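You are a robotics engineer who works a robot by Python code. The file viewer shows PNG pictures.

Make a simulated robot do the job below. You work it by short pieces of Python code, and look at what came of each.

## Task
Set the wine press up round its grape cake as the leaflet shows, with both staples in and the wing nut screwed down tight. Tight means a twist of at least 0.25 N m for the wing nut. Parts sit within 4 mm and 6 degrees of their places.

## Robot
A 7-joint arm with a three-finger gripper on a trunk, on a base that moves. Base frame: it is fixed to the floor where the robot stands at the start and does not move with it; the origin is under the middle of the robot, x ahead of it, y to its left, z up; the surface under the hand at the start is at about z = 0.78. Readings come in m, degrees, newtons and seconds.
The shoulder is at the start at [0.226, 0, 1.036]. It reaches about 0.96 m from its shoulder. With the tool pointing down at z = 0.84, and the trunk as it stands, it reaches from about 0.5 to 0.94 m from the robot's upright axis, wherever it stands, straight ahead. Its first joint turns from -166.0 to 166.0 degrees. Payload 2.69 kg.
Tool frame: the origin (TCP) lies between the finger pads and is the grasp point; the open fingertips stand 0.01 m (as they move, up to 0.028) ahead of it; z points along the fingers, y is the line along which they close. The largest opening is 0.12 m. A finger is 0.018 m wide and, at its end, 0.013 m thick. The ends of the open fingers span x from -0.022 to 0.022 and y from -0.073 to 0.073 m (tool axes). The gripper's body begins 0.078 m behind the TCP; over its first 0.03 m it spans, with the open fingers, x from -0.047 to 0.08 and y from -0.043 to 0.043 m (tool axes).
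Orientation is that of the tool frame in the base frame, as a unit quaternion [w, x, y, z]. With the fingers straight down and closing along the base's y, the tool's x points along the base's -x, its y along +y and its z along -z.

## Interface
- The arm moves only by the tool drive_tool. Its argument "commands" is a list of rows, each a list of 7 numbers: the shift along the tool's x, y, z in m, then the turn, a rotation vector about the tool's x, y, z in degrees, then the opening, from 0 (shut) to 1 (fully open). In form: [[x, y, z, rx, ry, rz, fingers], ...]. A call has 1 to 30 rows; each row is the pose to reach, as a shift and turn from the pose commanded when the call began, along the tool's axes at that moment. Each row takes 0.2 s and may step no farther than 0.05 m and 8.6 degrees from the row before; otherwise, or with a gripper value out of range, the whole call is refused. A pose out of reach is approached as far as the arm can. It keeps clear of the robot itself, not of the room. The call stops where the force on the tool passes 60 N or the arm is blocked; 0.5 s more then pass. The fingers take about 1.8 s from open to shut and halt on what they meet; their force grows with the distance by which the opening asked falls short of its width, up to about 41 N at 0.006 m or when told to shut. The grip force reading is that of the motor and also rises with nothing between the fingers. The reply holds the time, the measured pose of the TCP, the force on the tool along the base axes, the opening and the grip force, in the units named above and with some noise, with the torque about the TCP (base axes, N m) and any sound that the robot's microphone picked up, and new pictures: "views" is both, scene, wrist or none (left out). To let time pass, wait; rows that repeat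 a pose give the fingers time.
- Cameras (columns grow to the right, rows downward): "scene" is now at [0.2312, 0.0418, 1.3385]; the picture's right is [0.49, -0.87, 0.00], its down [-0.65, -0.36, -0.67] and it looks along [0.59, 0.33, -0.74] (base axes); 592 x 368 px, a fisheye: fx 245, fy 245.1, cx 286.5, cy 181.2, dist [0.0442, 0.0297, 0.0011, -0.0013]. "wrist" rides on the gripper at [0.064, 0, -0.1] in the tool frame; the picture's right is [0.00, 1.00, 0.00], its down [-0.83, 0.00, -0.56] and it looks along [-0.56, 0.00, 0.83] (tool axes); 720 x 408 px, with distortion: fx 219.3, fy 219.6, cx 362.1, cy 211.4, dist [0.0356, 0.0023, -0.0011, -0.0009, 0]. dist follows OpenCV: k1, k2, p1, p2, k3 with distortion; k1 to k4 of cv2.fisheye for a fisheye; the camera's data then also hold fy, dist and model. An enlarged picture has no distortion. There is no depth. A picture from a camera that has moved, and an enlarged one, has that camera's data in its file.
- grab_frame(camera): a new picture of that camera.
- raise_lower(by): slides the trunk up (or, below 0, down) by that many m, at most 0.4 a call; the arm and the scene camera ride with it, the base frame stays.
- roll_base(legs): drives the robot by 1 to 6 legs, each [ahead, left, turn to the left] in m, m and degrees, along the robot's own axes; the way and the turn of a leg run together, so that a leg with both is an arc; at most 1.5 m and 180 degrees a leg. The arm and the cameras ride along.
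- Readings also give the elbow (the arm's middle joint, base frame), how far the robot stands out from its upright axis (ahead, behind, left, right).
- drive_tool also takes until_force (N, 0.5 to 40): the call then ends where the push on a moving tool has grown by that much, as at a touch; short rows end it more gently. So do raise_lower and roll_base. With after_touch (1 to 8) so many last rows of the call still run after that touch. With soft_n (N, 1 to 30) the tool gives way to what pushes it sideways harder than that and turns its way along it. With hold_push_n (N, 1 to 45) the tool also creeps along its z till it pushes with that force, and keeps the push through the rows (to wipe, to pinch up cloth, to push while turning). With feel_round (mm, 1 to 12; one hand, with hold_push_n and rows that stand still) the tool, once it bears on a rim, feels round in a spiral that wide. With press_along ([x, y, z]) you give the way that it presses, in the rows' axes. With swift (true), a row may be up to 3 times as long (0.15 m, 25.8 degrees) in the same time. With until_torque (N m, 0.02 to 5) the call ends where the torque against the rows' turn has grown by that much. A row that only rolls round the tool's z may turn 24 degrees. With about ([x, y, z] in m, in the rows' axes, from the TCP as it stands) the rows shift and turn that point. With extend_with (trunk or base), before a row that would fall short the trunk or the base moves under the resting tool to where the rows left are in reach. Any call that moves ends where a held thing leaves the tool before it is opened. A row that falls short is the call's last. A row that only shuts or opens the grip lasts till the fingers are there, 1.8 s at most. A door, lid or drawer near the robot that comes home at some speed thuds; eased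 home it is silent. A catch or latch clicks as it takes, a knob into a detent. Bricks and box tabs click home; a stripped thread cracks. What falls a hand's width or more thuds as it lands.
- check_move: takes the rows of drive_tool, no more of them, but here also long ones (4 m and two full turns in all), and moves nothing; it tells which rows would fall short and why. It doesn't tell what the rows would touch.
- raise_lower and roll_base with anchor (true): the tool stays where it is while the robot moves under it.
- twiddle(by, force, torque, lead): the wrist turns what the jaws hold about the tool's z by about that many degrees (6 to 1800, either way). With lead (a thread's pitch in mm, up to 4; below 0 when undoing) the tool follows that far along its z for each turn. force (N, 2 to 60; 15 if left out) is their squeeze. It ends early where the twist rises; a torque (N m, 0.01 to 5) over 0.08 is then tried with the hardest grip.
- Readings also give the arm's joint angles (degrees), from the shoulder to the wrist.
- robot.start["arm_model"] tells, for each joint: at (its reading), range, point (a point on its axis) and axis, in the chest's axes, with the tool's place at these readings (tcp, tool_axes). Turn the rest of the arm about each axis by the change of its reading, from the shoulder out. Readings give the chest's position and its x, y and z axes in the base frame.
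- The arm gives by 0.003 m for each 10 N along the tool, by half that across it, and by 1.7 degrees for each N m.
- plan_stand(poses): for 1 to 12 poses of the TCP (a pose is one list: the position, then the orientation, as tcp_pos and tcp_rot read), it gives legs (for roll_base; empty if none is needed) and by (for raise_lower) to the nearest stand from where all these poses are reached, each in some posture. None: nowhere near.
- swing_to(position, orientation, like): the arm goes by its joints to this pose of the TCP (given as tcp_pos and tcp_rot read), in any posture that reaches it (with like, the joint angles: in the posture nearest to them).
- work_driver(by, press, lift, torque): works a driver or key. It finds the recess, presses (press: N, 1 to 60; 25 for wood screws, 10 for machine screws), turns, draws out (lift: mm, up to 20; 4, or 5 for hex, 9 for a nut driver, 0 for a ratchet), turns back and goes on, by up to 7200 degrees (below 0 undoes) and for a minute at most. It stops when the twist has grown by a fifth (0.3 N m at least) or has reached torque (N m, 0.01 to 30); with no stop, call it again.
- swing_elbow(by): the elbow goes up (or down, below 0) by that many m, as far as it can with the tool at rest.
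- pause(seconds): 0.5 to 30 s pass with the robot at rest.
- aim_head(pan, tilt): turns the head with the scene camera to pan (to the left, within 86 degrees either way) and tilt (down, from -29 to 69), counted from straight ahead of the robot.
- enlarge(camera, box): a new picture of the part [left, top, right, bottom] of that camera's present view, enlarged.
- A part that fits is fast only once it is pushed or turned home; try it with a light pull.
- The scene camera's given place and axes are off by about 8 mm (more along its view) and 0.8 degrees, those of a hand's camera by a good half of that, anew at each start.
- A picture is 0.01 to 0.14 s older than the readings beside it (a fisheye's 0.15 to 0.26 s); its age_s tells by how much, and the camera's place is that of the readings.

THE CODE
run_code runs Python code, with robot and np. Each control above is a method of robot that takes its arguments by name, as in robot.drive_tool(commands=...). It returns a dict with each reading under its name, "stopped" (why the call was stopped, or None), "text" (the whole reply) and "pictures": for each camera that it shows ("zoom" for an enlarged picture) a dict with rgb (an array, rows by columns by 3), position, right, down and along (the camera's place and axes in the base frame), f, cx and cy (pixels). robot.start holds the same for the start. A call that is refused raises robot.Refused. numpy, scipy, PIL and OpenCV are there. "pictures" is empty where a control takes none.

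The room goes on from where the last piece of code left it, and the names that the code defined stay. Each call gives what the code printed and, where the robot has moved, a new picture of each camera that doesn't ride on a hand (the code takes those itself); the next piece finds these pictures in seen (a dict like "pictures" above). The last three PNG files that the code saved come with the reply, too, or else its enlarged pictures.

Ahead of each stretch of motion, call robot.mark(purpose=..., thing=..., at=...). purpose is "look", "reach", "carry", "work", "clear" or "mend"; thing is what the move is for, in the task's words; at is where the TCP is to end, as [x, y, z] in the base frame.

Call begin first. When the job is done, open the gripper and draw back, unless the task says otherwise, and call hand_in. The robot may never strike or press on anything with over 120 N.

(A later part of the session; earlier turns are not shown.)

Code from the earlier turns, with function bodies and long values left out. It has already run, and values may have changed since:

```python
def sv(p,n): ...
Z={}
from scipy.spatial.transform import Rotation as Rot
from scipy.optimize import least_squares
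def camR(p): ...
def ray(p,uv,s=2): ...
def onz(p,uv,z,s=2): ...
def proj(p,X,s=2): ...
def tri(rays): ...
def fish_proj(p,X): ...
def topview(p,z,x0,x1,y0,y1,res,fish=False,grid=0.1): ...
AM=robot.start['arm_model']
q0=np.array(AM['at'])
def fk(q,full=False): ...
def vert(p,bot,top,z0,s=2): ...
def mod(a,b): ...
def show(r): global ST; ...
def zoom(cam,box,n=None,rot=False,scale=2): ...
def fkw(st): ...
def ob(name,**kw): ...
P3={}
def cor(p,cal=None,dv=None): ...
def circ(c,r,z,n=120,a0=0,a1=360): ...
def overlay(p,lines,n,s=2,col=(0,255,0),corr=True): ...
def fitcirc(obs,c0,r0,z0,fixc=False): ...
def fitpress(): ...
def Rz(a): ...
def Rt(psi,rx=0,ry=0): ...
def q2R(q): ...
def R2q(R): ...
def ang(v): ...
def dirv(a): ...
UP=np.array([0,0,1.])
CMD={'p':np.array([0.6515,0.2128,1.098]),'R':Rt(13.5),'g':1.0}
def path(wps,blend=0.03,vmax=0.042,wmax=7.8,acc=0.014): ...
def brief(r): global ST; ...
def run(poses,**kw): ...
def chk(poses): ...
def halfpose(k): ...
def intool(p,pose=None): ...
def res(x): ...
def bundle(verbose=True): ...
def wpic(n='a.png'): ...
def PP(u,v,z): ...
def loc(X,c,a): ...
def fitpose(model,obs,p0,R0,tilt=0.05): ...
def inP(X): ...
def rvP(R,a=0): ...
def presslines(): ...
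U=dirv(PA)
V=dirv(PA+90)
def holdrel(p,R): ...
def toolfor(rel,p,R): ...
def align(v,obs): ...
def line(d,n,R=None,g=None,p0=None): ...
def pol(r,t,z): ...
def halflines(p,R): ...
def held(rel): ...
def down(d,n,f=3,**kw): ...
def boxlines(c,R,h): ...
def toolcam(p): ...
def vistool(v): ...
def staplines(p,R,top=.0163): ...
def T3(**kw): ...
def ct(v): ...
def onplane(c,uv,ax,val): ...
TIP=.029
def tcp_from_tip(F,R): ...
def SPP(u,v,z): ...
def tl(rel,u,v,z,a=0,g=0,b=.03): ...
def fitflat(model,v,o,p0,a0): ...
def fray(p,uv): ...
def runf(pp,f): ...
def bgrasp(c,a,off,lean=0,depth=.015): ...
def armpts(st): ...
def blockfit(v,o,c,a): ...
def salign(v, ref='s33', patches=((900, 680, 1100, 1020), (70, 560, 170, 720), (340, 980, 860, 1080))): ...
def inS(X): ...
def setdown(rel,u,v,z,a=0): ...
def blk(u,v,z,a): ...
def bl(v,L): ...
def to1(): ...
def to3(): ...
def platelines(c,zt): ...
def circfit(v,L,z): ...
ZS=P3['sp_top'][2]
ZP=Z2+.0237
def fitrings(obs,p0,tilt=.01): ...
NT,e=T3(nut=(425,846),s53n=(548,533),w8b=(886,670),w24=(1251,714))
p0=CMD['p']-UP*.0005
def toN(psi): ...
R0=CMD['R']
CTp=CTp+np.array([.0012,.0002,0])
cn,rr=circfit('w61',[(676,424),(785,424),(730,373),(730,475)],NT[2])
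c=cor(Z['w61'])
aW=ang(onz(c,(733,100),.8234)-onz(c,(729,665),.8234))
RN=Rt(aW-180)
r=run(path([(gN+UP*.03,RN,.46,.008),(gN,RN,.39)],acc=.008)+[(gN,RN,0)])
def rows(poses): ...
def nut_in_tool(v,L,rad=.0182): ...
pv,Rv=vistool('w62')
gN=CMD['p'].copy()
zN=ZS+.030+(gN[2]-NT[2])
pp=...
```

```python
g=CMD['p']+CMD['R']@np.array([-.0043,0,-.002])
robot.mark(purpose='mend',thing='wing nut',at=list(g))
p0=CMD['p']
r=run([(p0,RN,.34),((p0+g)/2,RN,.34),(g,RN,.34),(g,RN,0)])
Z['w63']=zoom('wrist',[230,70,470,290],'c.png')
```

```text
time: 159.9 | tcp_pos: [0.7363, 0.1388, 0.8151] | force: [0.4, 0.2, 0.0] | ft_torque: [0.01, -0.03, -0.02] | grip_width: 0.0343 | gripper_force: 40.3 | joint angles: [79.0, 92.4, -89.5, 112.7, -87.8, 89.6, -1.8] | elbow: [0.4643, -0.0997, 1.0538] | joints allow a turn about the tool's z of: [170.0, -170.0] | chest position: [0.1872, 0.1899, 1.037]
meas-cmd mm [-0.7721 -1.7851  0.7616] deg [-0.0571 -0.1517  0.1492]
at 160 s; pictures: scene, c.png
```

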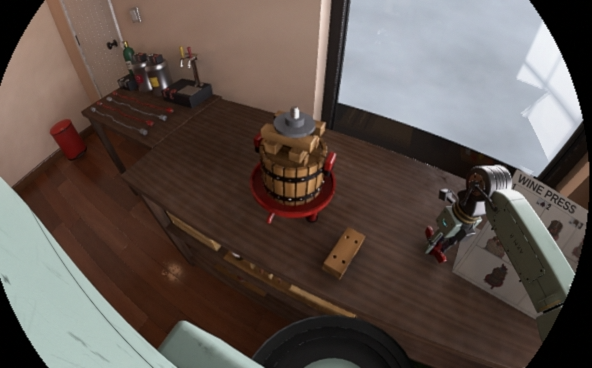

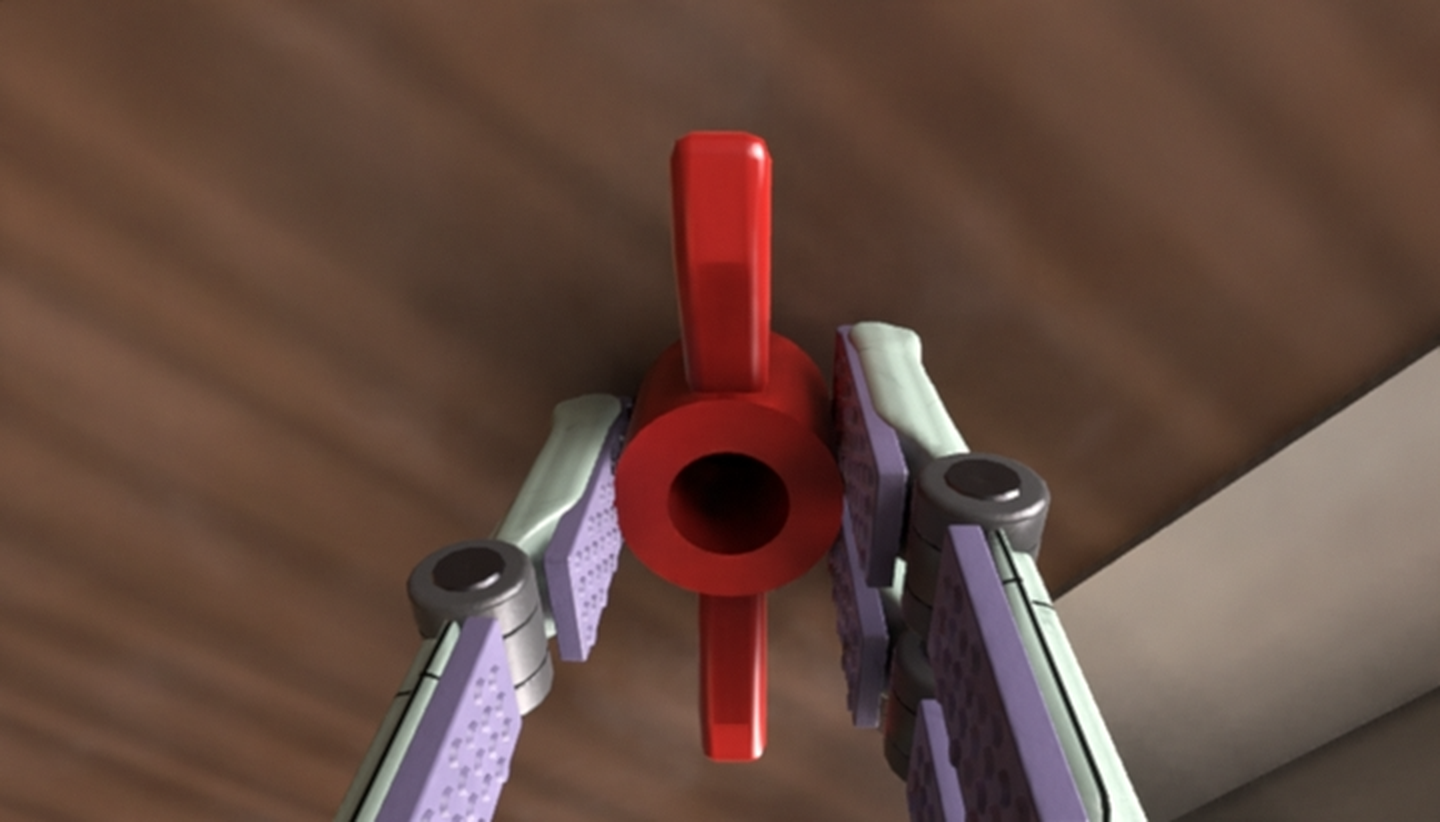

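```python
print(nut_in_tool('w63',[(615,497),(843,497),(729,398),(729,597)],.018),nut_in_tool('w62',[(615,535),(842,535),(729,440),(729,631)],.018))
nT=nut_in_tool('w63',[(615,497),(843,497),(729,398),(729,597)],.018)
assert np.linalg.norm(nT[:2])<.002
gN=CMD['p'].copy();zN=ZS+.030+nT[2]
robot.mark(purpose='carry',thing='wing nut',at=list(SPP(0,0,zN-.008)))
pp=path([(gN+UP*.06+V*.01,RN,0,.04),(SPP(.0,-.26,1.03),Rt(-65),0,.08),(SPP(0,-.09,zN+.025),Rt(15),0,.08),(SPP(0,0,zN+.024),Rt(70),0,.012),(SPP(0,0,zN+.012),Rt(70),0)],acc=.012,wmax=8.4)
pp+=[(SPP(0,0,zN+.009),Rt(70),0)]
r=run(pp)
Z['w64']=zoom('wrist',[190,30,510,270],'a.png')
Z['s64']=zoom('scene',[248,72,342,162],'b.png')
Z['s64r']=zoom('scene',[248,100,342,190]);salign('s64r')
```

```text
[0.0018 0.0002 0.0072] [-0.0036  0.0001  0.0047]
time: 166.3 | tcp_pos: [0.6246, 0.547, 1.1188] | force: [0.5, 0.2, -2.1] | ft_torque: [-0.02, 0.0, -0.01] | grip_width: 0.0343 | gripper_force: 41.4 | joint angles: [17.1, 113.4, -65.1, 86.4, -66.2, 114.3, -156.7] | elbow: [0.6098, 0.2232, 1.1954] | joints allow a turn about the tool's z of: [330.0, -10.0] | chest position: [0.1874, 0.1897, 1.0363]
meas-cmd mm [-2.6814 -0.7974  1.3121] deg [-0.2159 -0.2911 -0.2038]
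shift [(0, 2), (0, 2), (0, 2)]
align s64r [-0.0002  0.      0.0002 -0.0004  0.0004 -0.0007] [-0.3 -0.7 -0.  -0.6 -0.6  0.8  0.3  0.8  0.6 -0.1]
at 166 s; pictures: scene, a.png, b.png
```

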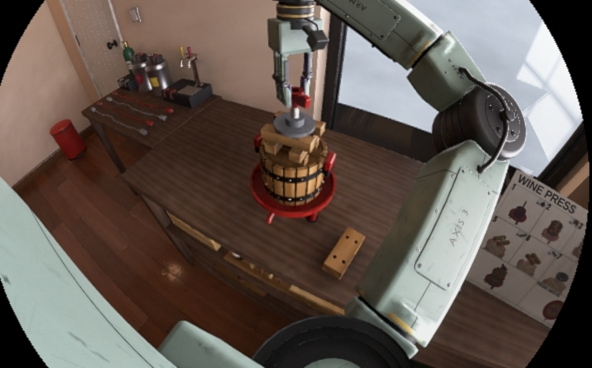

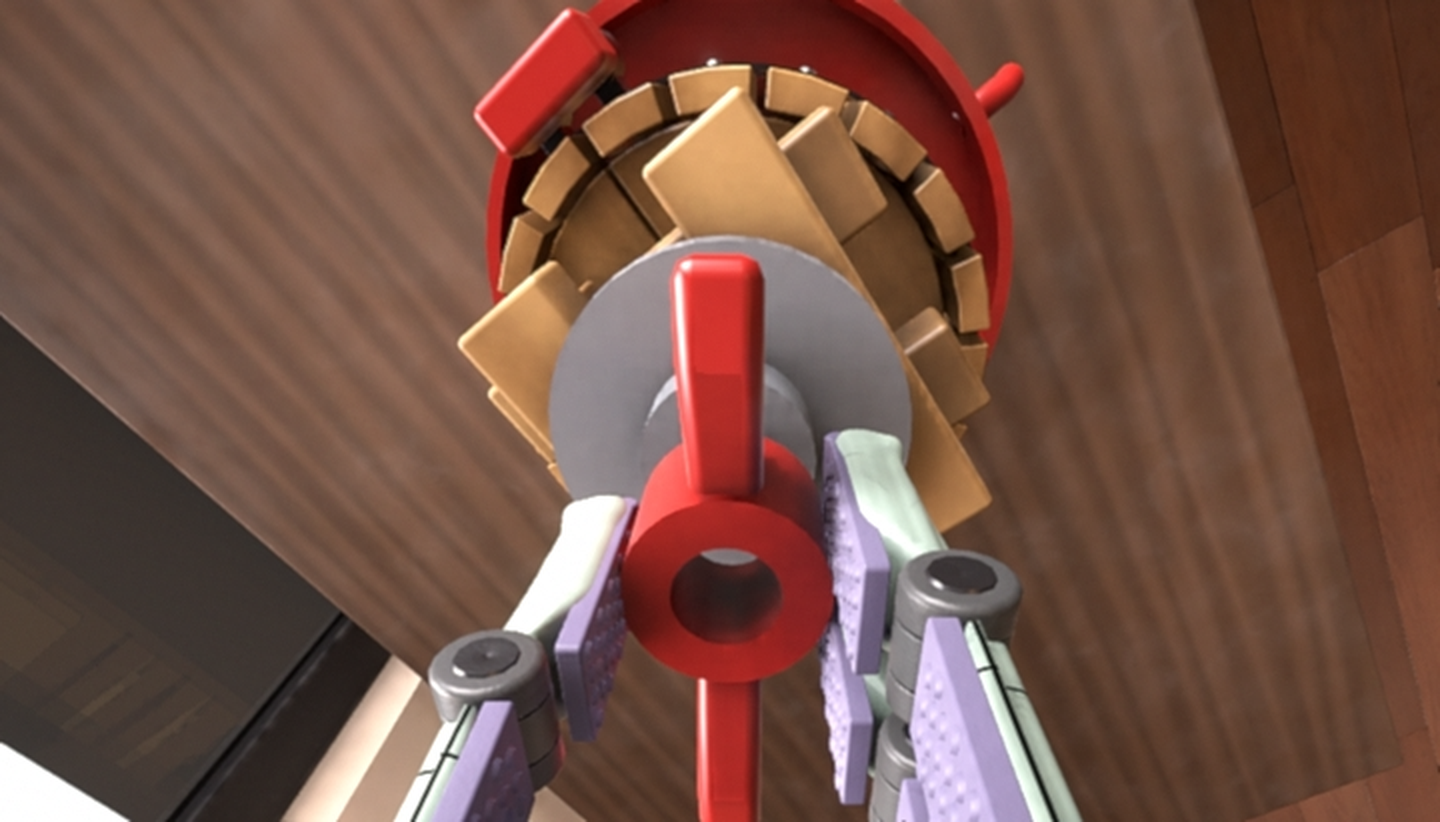

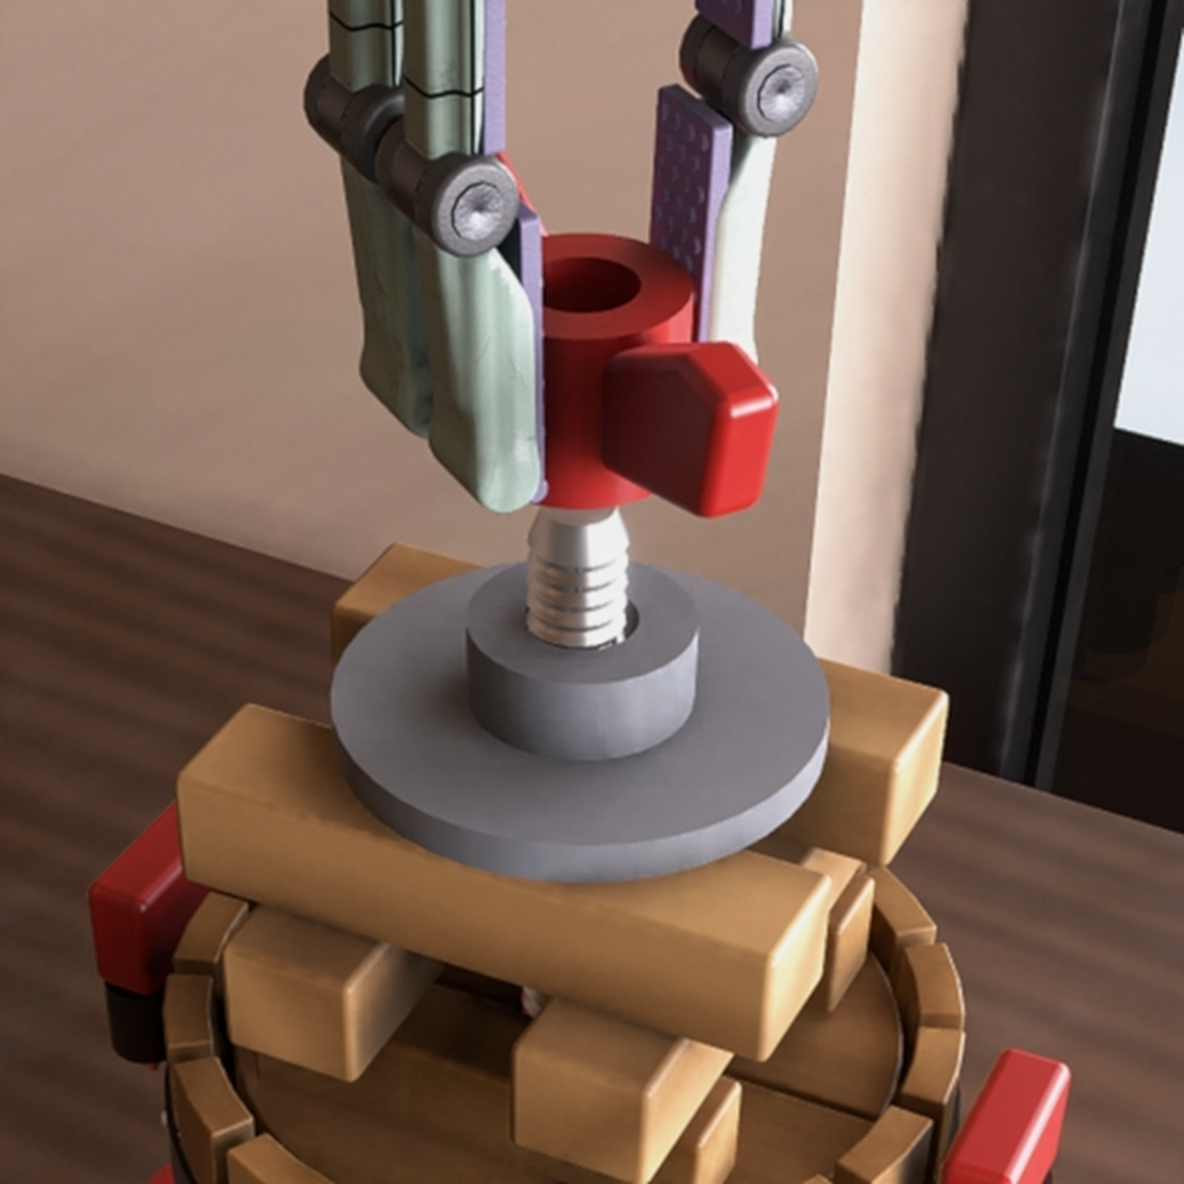

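```python
print(CMD)
print(ST['text'])
from PIL import Image
for k,fn in (('w64','a.png'),('s64','b.png')):
    im=Image.fromarray(Z[k]['rgb']); print(im.size)
    im.resize((im.size[0]*2,im.size[1]*2),Image.LANCZOS).save(fn)
```

```text
{'p': array([0.6273, 0.5478, 1.1175]), 'R': array([[-0.342 , -0.9397,  0.    ],
       [-0.9397,  0.342 ,  0.    ],
       [ 0.    ,  0.    , -1.    ]]), 'g': 0}
time: 166.3
tcp_pos: [0.6246, 0.547, 1.1188]
tcp_rot: [0.001, -0.572, 0.82, -0.003]
force: [0.5, 0.2, -2.1]
ft_torque: [-0.02, 0.0, -0.01]
grip_width: 0.0343
gripper_force: 41.4
joint angles: [17.1, 113.4, -65.1, 86.4, -66.2, 114.3, -156.7]
elbow: [0.6098, 0.2232, 1.1954]
joints allow a turn about the tool's z of: [330.0, -10.0]
trunk travel left (down, up): [-0.613, 0.0]
robot x, y, heading: [0.065, 0.1595, 13.3]
stands out: [0.684, 0.306, 0.306, 0.306]
chest position: [0.1874, 0.1897, 1.0363]
chest axes: [[0.9728, 0.2315, -0.0002], [-0.2315, 0.9728, -0.0001], [0.0002, 0.0001, 1.0]]
head pan, tilt: [29.1, 47.8]
(720, 411)
(592, 592)
at 166 s; pictures: a.png, b.png
```

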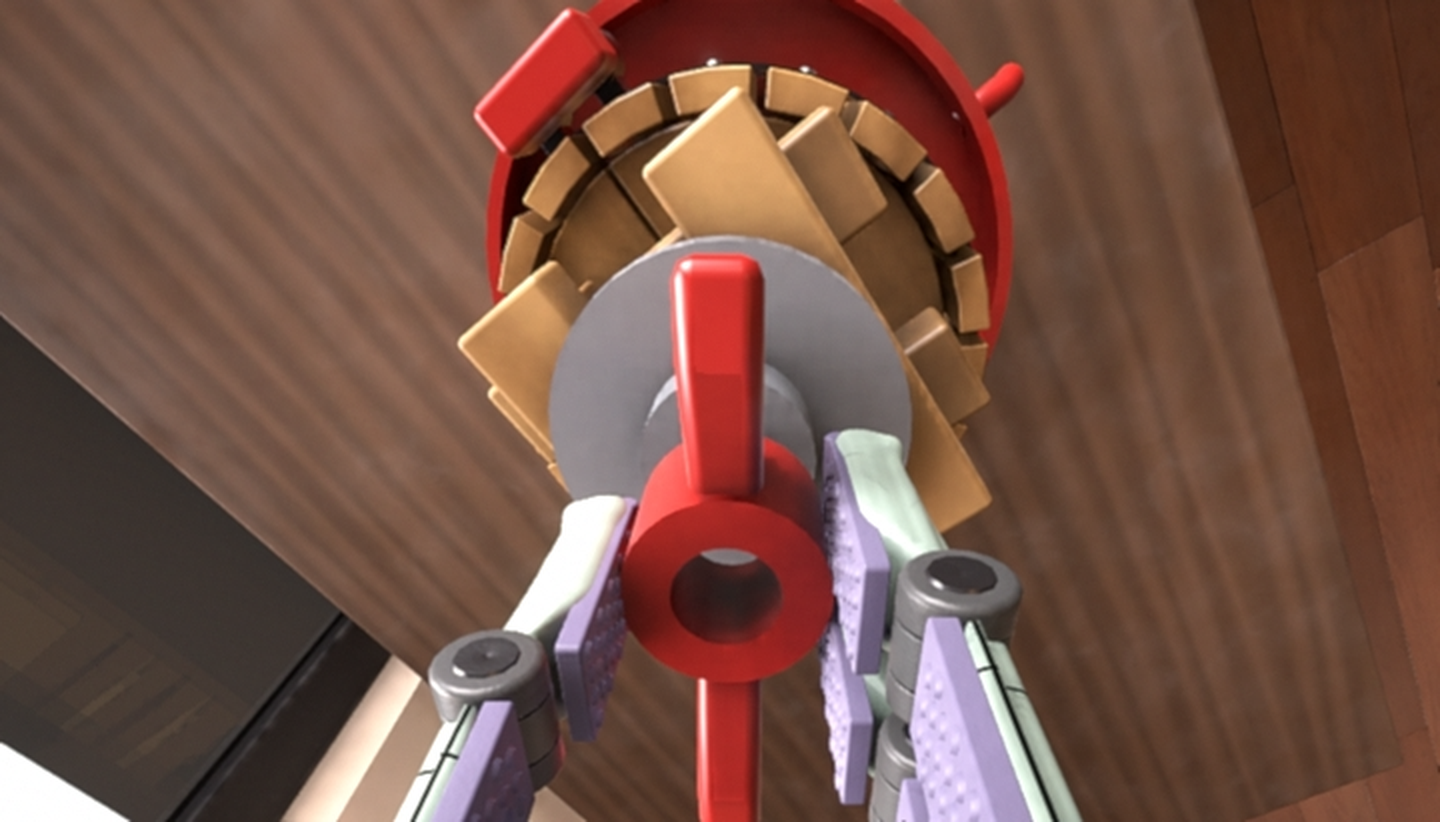

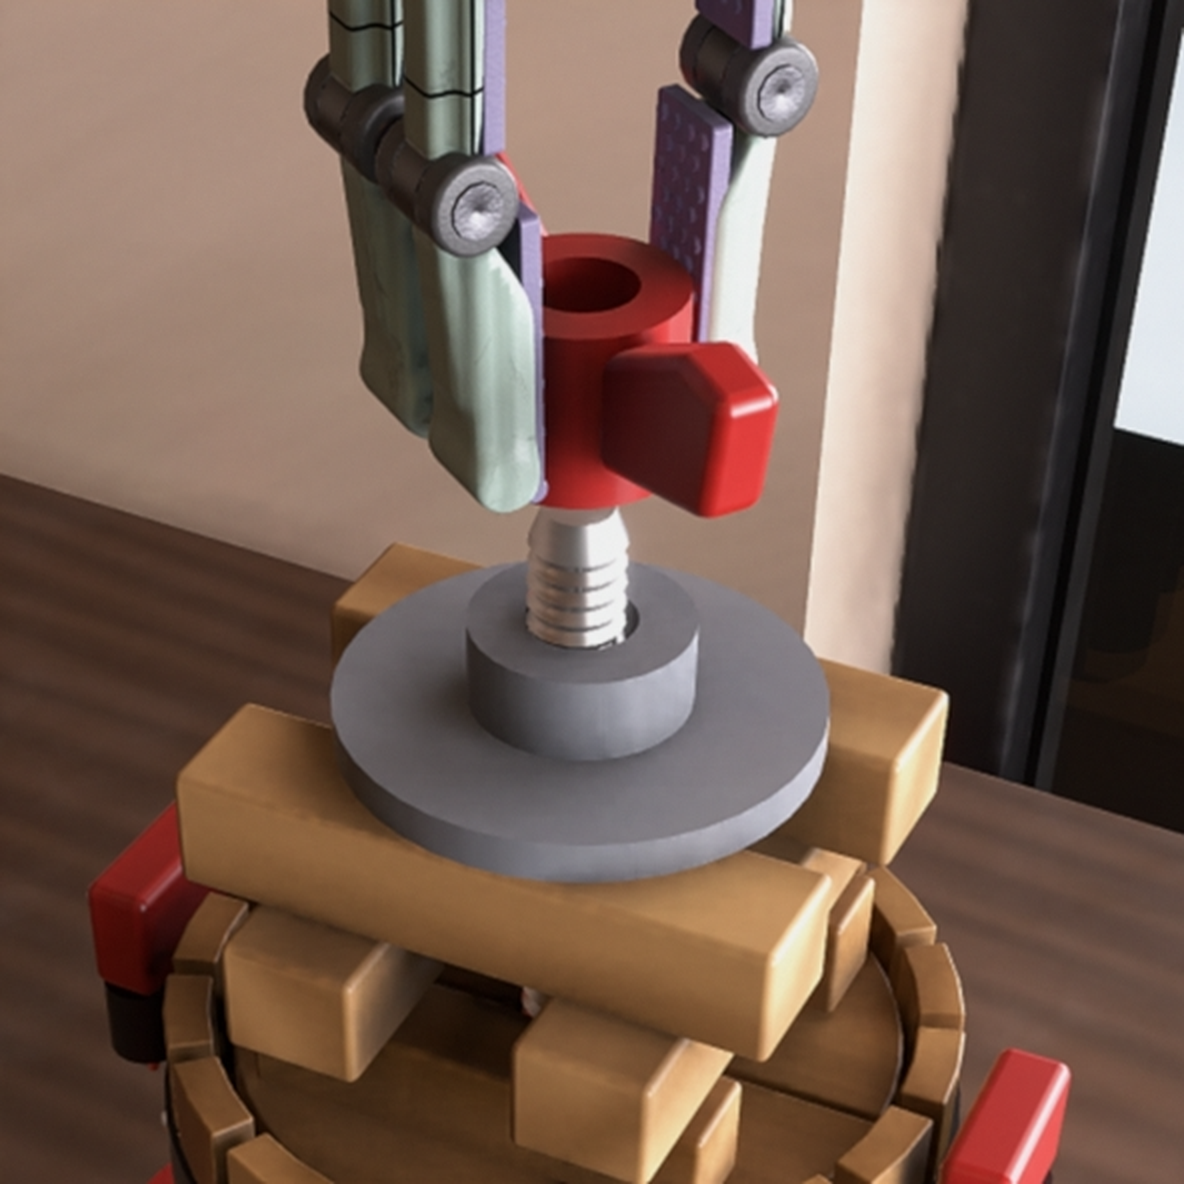

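```python
obs={('B','o',88):(583,127),('B','i',88):(604,159),('B','o',68):(668,77),('B','o',52):(751,66),('B','o',48):(767,68),('B','o',32):(850,91),('A','o',-72):(523,201)}
for k,uv in obs.items():
    if k in P3: print(k,uv,proj(cor(Z['w64']),np.array([P3[k]])))
    else: print('no',k)
Z['w65']=zoom('wrist',[300,190,430,320],'a.png')
print(Z['w65']['rgb'].shape)
```

```text
('B', 'o', 88) (583, 127) [[578.4711 125.5122]]
('B', 'i', 88) (604, 159) [[598.2482 154.6594]]
('B', 'o', 68) (668, 77) [[665.0757  76.7122]]
('B', 'o', 52) (751, 66) [[745.3701  66.214 ]]
('B', 'o', 48) (767, 68) [[765.7237  67.94  ]]
('B', 'o', 32) (850, 91) [[843.4792  91.7073]]
('A', 'o', -72) (523, 201) [[519.9597 200.5024]]
(411, 720, 3)
at 166 s; pictures: a.png
```

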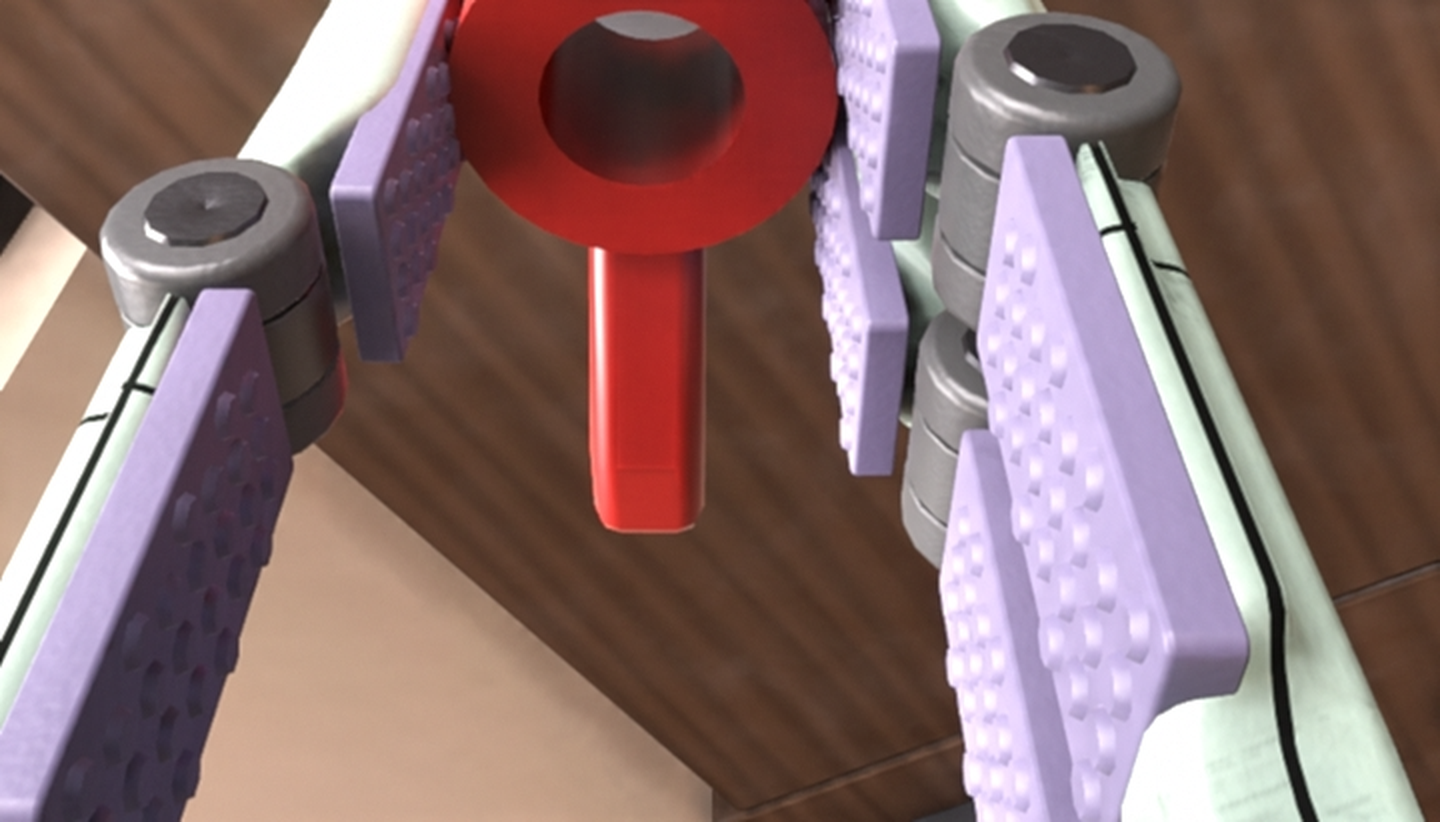

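```python
align('w64',obs)
pc,Rc=fitrings([('w64',.018,0,[(621,592),(832,592),(726,501),(726,684)]),('w65',.018,0,[(838,100),(645,254),(452,90),(500,205),(790,205)]),('w65',.0095,0,[(540,95),(745,95),(643,185),(645,10)]),('s64',.018,0,[(694,287),(590,339),(590,234)]),('s64',.018,-.030,[(585,510),(640,500)])],SPP(0,0,1.111))
print(pc,inS(pc),Rc[:,2],'bottom',inS(pc-Rc[:,2]*.03))
print('plate',inS(circfit('w64',[(549,415),(913,415),(730,236)],ZP-.0155)[0]))
pv,Rv=vistool('w64');print('tool vis',pv,inS(pv),Rv[:,2]); print('fk',fkw(ST)[0],inS(fkw(ST)[0]))
print('nut in tool',Rv.T@(pc-pv))
L=[circ(pc,.018,pc[2]),circ(pc,.018,pc[2]-.03),circ(SPP(.0005,0,0),.0065,ZS),circ(SPP(.0005,0,0),.009,ZS-.008),circ(SPP(.0005,0,0),.009,ZP),circ(SPP(.001,.0005,0),.0458,ZP-.0155)]
overlay(Z['w64'],L,'a.png');overlay(Z['s64'],L,'b.png')
```

```text
align w64 [ 0.0009 -0.0004 -0.0005 -0.0004 -0.0008 -0.0012] [-0.4 -0.5 -1.5 -2.9  1.   0.4 -1.1  0.7  2.5  0.4 -1.8  1.   0.7  0.5]
[-1.2 -1.9  0.5 -0.4 -0.9 -1.2 -1.7  1.2 -0.2 -0.  -0.7 -0.9  0.9 -1.6 -0.2 -0.2 -0.3 -1.7 -0.4  0.3]
[0.6247 0.5454 1.1133] [-0.0032 -0.0016  1.1133] [0.0035 0.0041 1.    ] bottom [-0.0033 -0.0017  1.0833]
plate [-0.0003 -0.0017  1.033 ]
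tool vis [0.6258 0.5476 1.1191] [-0.0015  0.0002  1.1191] [ 0.0027 -0.0026 -0.9999]
fk [0.626  0.5471 1.1183] [-0.0015 -0.0003  1.1183]
nut in tool [0.0024 0.0003 0.0058]
at 166 s; pictures: a.png, b.png
```

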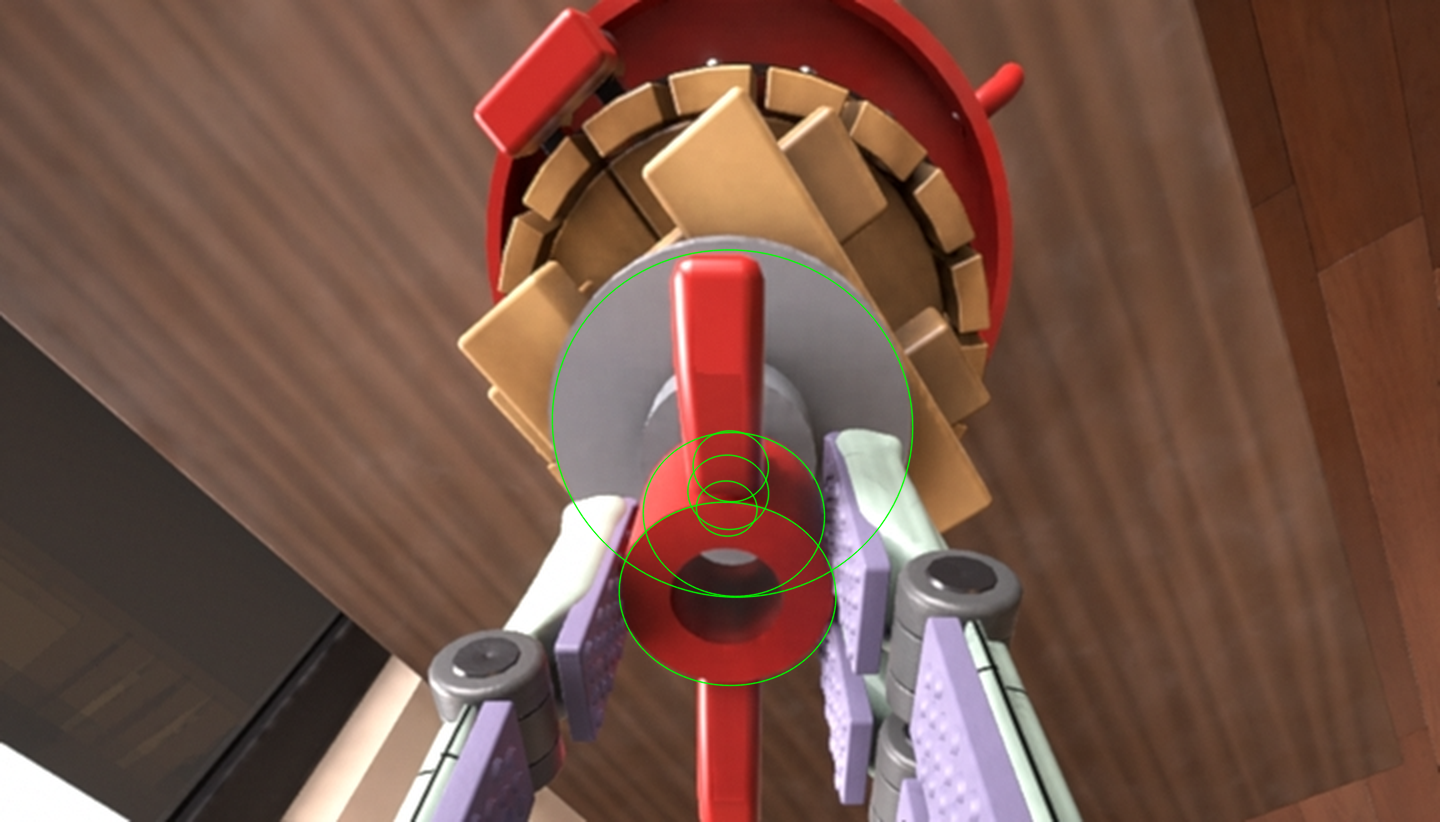

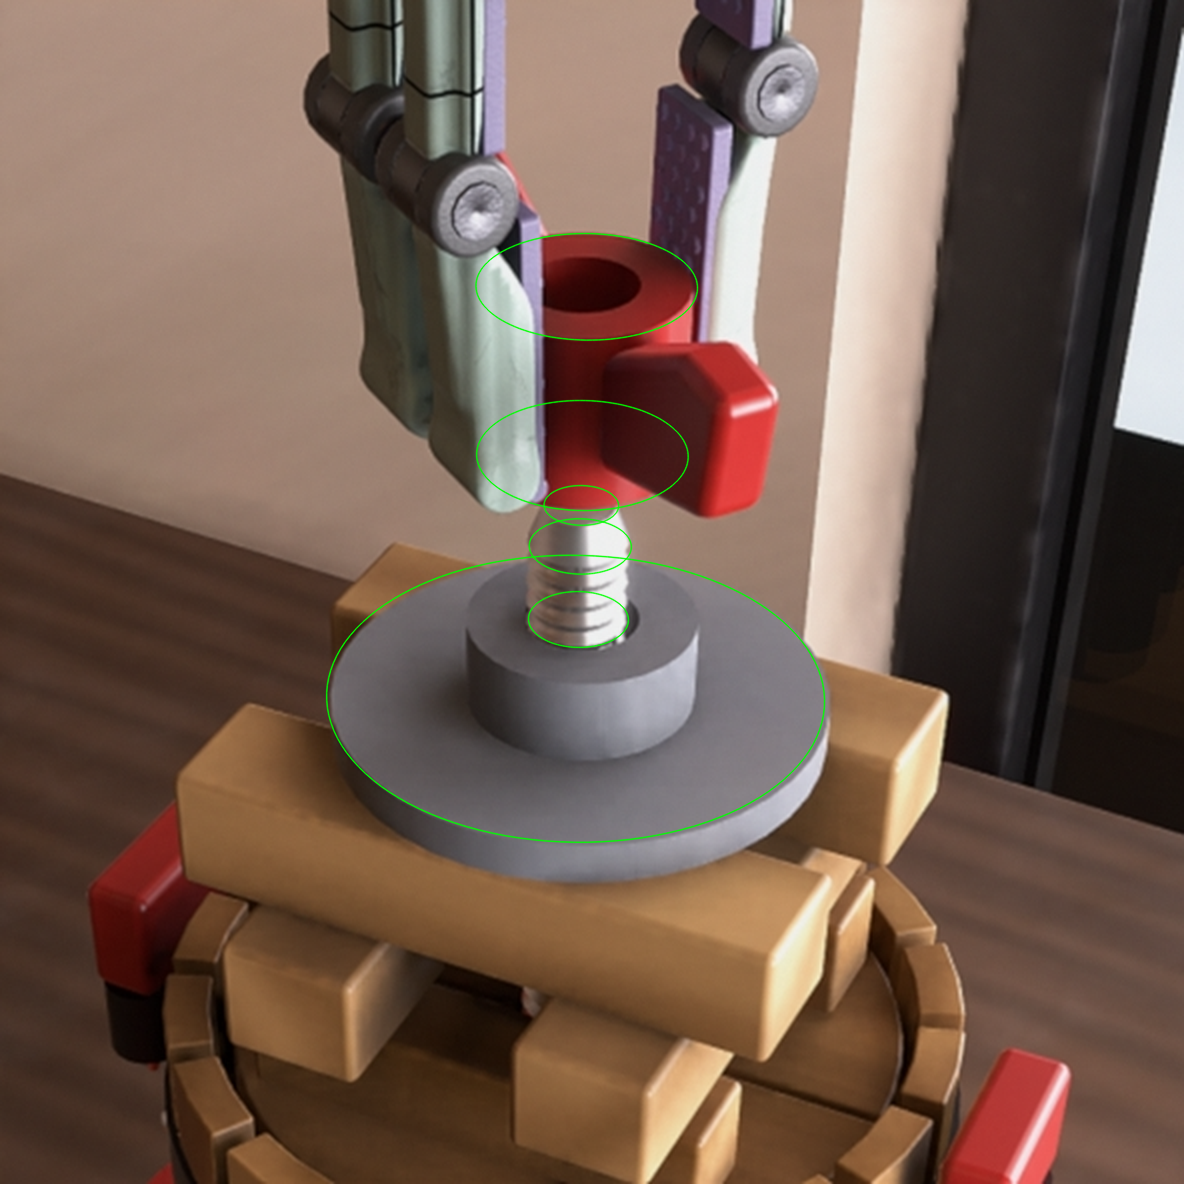

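```python
p0=CMD['p'].copy();d=U*.003+V*.0013
robot.mark(purpose='carry',thing='wing nut',at=(p0+d-UP*.02).tolist())
zs=[.002,.005,.008,.010,.012,.0135,.015,.0165,.018,.019,.020,.021,.022,.023,.024,.025]
pp=[(p0+d*min(1,z/.007)-UP*z,CMD['R'],0) for z in zs]
r=runf(pp,3.5)
print(CMD['p'],p0[2]-CMD['p'][2]);print(r['text'])
Z['s66']=zoom('scene',[248,100,342,190],'b.png')
Z['w66']=zoom('wrist',[270,90,460,260],'a.png')
```

```text
time: 168.9 | tcp_pos: [0.6268, 0.5491, 1.1001] | force: [-0.2, 0.5, -3.3] | ft_torque: [-0.03, 0.08, 0.03] | grip_width: 0.0343 | gripper_force: 40.3 | joint angles: [17.3, 111.9, -66.1, 88.1, -67.2, 113.0, -156.4] | elbow: [0.616, 0.2233, 1.1827] | joints allow a turn about the tool's z of: [330.0, -10.0] | chest position: [0.1873, 0.1896, 1.0363] | stopped in row 11: the force on the tool changed by as much as was asked; the commanded pose now lies on the row's line, as far along as the tool got
STOPPED stopped in row 11: the force on the tool changed by as much as was asked; the commanded pose now lies on the row's line, as far along as the tool got
meas-cmd mm [0. 0. 0.] deg [-0.2159 -0.2911 -0.2038]
[0.6298 0.5499 1.0994] 0.018103448275861966
time: 168.9
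tcp_pos: [0.6268, 0.5491, 1.1001]
tcp_rot: [0.001, -0.572, 0.82, -0.003]
force: [-0.2, 0.5, -3.3]
ft_torque: [-0.03, 0.08, 0.03]
grip_width: 0.0343
gripper_force: 40.3
joint angles: [17.3, 111.9, -66.1, 88.1, -67.2, 113.0, -156.4]
elbow: [0.616, 0.2233, 1.1827]
joints allow a turn about the tool's z of: [330.0, -10.0]
trunk travel left (down, up): [-0.614, 0.0]
robot x, y, heading: [0.065, 0.1595, 13.3]
stands out: [0.687, 0.306, 0.306, 0.306]
chest position: [0.1873, 0.1896, 1.0363]
chest axes: [[0.9728, 0.2315, -0.0001], [-0.2315, 0.9728, 0.0], [0.0001, 0.0001, 1.0]]
head pan, tilt: [29.1, 47.8]
stopped in row 11: the force on the tool changed by as much as was asked; the commanded pose now lies on the row's line, as far along as the tool got
at 169 s; pictures: scene, b.png, a.png
```

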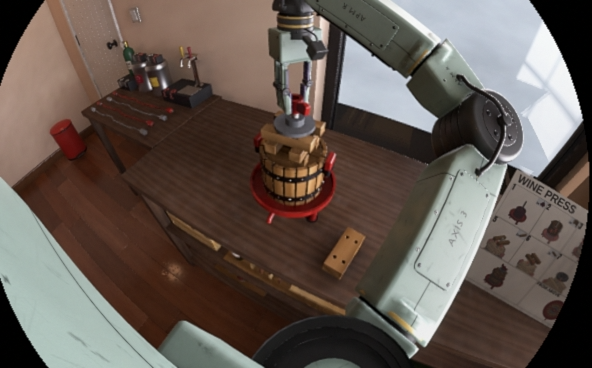

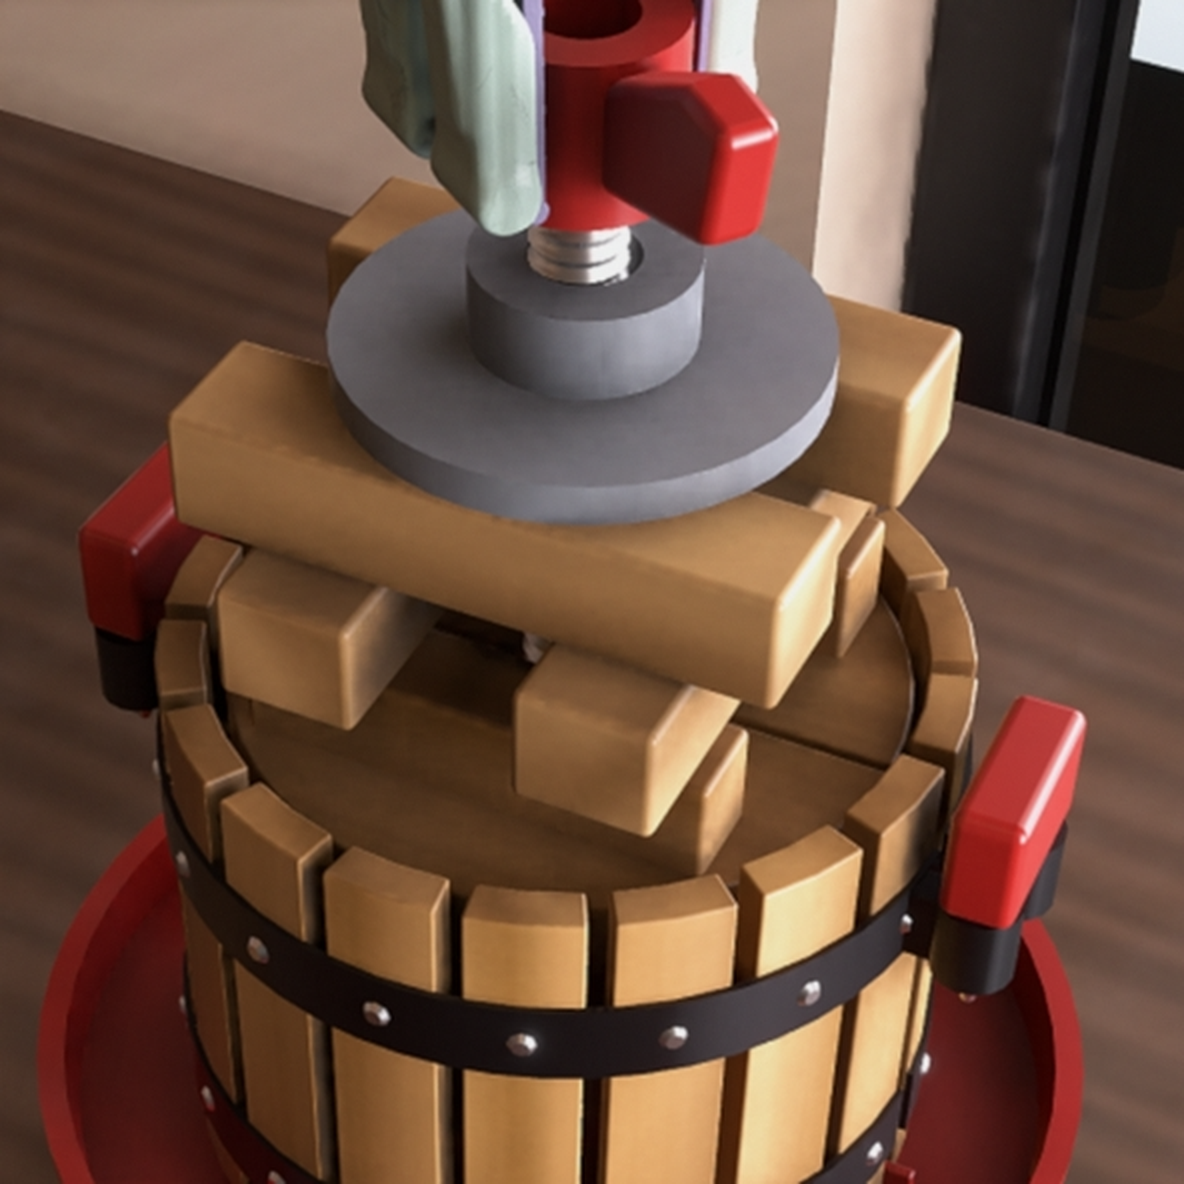

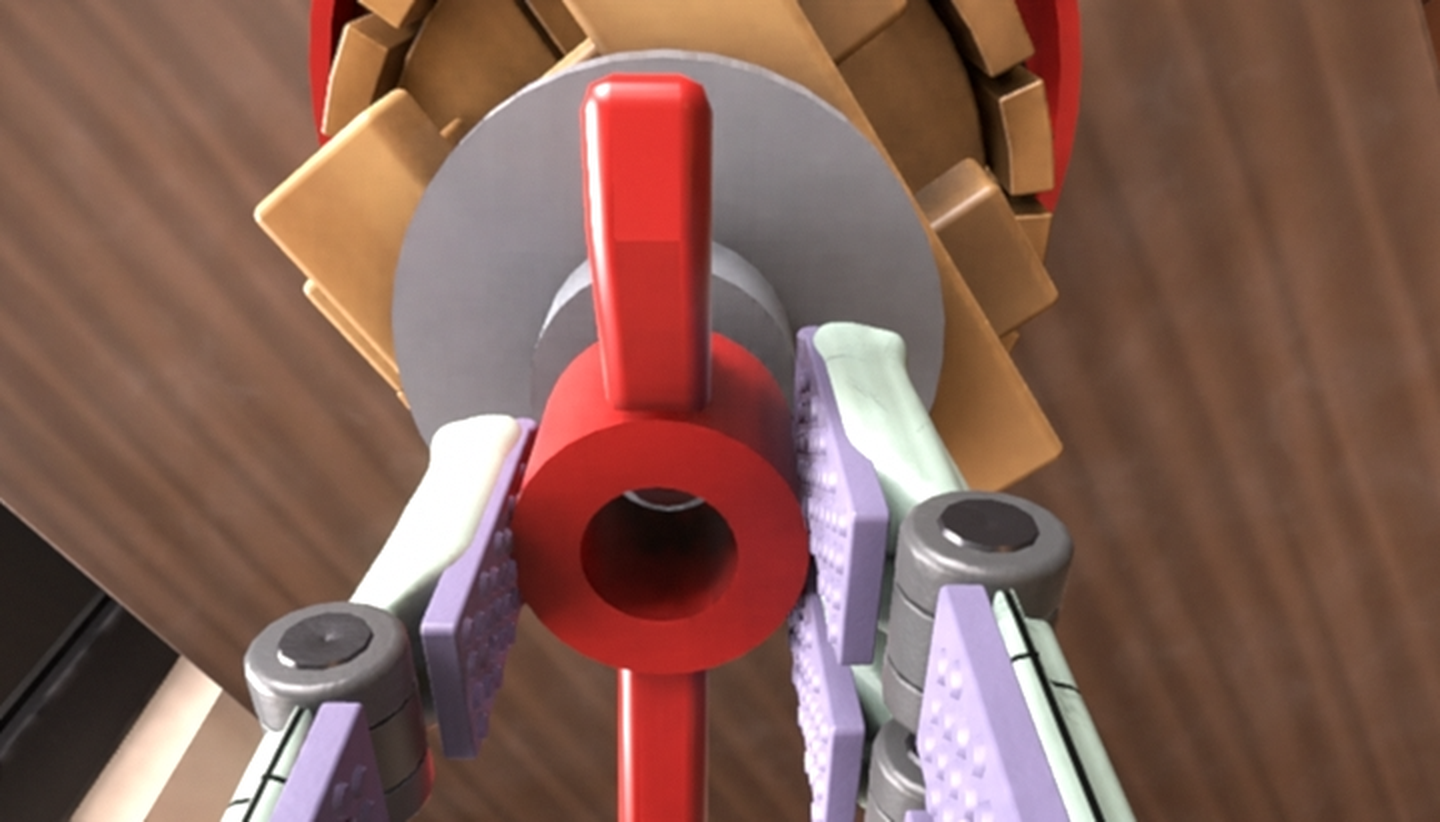

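```python
NX=np.array([.0018,.0002,0]);PSI=70.
AX=CMD['p']+CMD['R']@NX   # commanded place of the nut's axis
OFFZ=.0008
def ease(total,wmax=22,acc=7):
    N=1
    while True:
        st=np.minimum(wmax,acc*(np.minimum(np.arange(N),np.arange(N)[::-1])+.7))
        if st.sum()>=abs(total): break
        N+=1
    return np.cumsum(st)/st.sum()*total
def screwposes(angs,lead=0.,g=0,nx=None):
    nx=NX if nx is None else nx
    ax=CMD['p']+CMD['R']@nx
    out=[]
    for a in angs:
        R=CMD['R']@Rot.from_rotvec([0,0,np.radians(a)]).as_matrix()
        out.append((ax-R@nx+CMD['R'][:,2]*lead*a/360,R,g))
    return out
pp=screwposes(ease(100,16,6))
robot.mark(purpose='work',thing='wing nut',at=pp[-1][0].tolist())
z0=(ST['tcp_pos'][2]+fkw(ST)[0][2])/2
r=run(pp,hold_push_n=3,until_torque=.25)
z1=(r['tcp_pos'][2]+fkw(r)[0][2])/2;print('dz',z1-z0)
print(r['text'])
Z['s67']=zoom('scene',[262,84,330,150],'b.png')
Z['w67']=zoom('wrist',[200,60,530,260],'a.png')
```

```text
Traceback (most recent call last):
  File "code88", line 21, in <module>
    z0=(ST['tcp_pos'][2]+fkw(ST)[0][2])/2
                         ~~~^^^^
  File "code11", line 19, in fkw
    p,R=fk(st['joint angles']); C=np.array(st['chest axes']).T
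        ~~^^^^^^^^^^^^^^^^^^^^
  File "code7", line 28, in fk
    Ri=Rot.from_rotvec(AX[i]*np.radians(q[i]-q0[i])).as_matrix()
       ~~~~~~~~~~~~~~~^^^^^^^^^^^^^^^^^^^^^^^^^^^^^^
ValueError: Expected `rot_vec` to have shape (3,) or (N, 3), got ()
at 169 s; pictures: none, as the robot has not moved
```

```python
AX=np.array(AM['axis']);AX/=np.linalg.norm(AX,axis=1)[:,None]
print(q0,fkw(ST)[0])
pp=screwposes(ease(100,16,6))
robot.mark(purpose='work',thing='wing nut',at=pp[-1][0].tolist())
zm=lambda r:(r['tcp_pos'][2]+fkw(r)[0][2])/2
zA=zm(ST)
r=run(pp,hold_push_n=3,until_torque=.25)
print('dz',zm(r)-zA)
print(r['text'])
Z['s67']=zoom('scene',[262,84,330,150],'b.png')
Z['w67']=zoom('wrist',[200,60,530,260],'a.png')
```

```text
[  83.46  107.12  -49.35  117.52  -52.87  114.57 -131.14] [0.6275 0.5496 1.1008]
time: 171.1 | tcp_pos: [0.6291, 0.5469, 1.0996] | force: [0.0, 0.6, 0.0] | ft_torque: [-0.01, -0.05, 0.06] | grip_width: 0.0343 | gripper_force: 40.5 | joint angles: [22.2, 123.6, -77.0, 88.3, -56.0, 102.0, -63.1] | elbow: [0.5812, 0.204, 1.2401] | joints allow a turn about the tool's z of: [230.0, -110.0] | chest position: [0.1872, 0.1895, 1.0363]
meas-cmd mm [-1.3658 -0.2733  0.2155] deg [-0.1404 -0.0811  0.2036]
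dz -0.0009271437562334839
time: 171.1
tcp_pos: [0.6291, 0.5469, 1.0996]
tcp_rot: [0.001, 0.257, 0.966, -0.001]
force: [0.0, 0.6, 0.0]
ft_torque: [-0.01, -0.05, 0.06]
grip_width: 0.0343
gripper_force: 40.5
joint angles: [22.2, 123.6, -77.0, 88.3, -56.0, 102.0, -63.1]
elbow: [0.5812, 0.204, 1.2401]
joints allow a turn about the tool's z of: [230.0, -110.0]
trunk travel left (down, up): [-0.614, 0.0]
robot x, y, heading: [0.065, 0.1595, 13.3]
stands out: [0.686, 0.306, 0.314, 0.306]
chest position: [0.1872, 0.1895, 1.0363]
chest axes: [[0.9728, 0.2315, 0.0001], [-0.2315, 0.9728, 0.0], [-0.0001, -0.0001, 1.0]]
head pan, tilt: [29.1, 47.8]
at 171 s; pictures: scene, b.png, a.png
```

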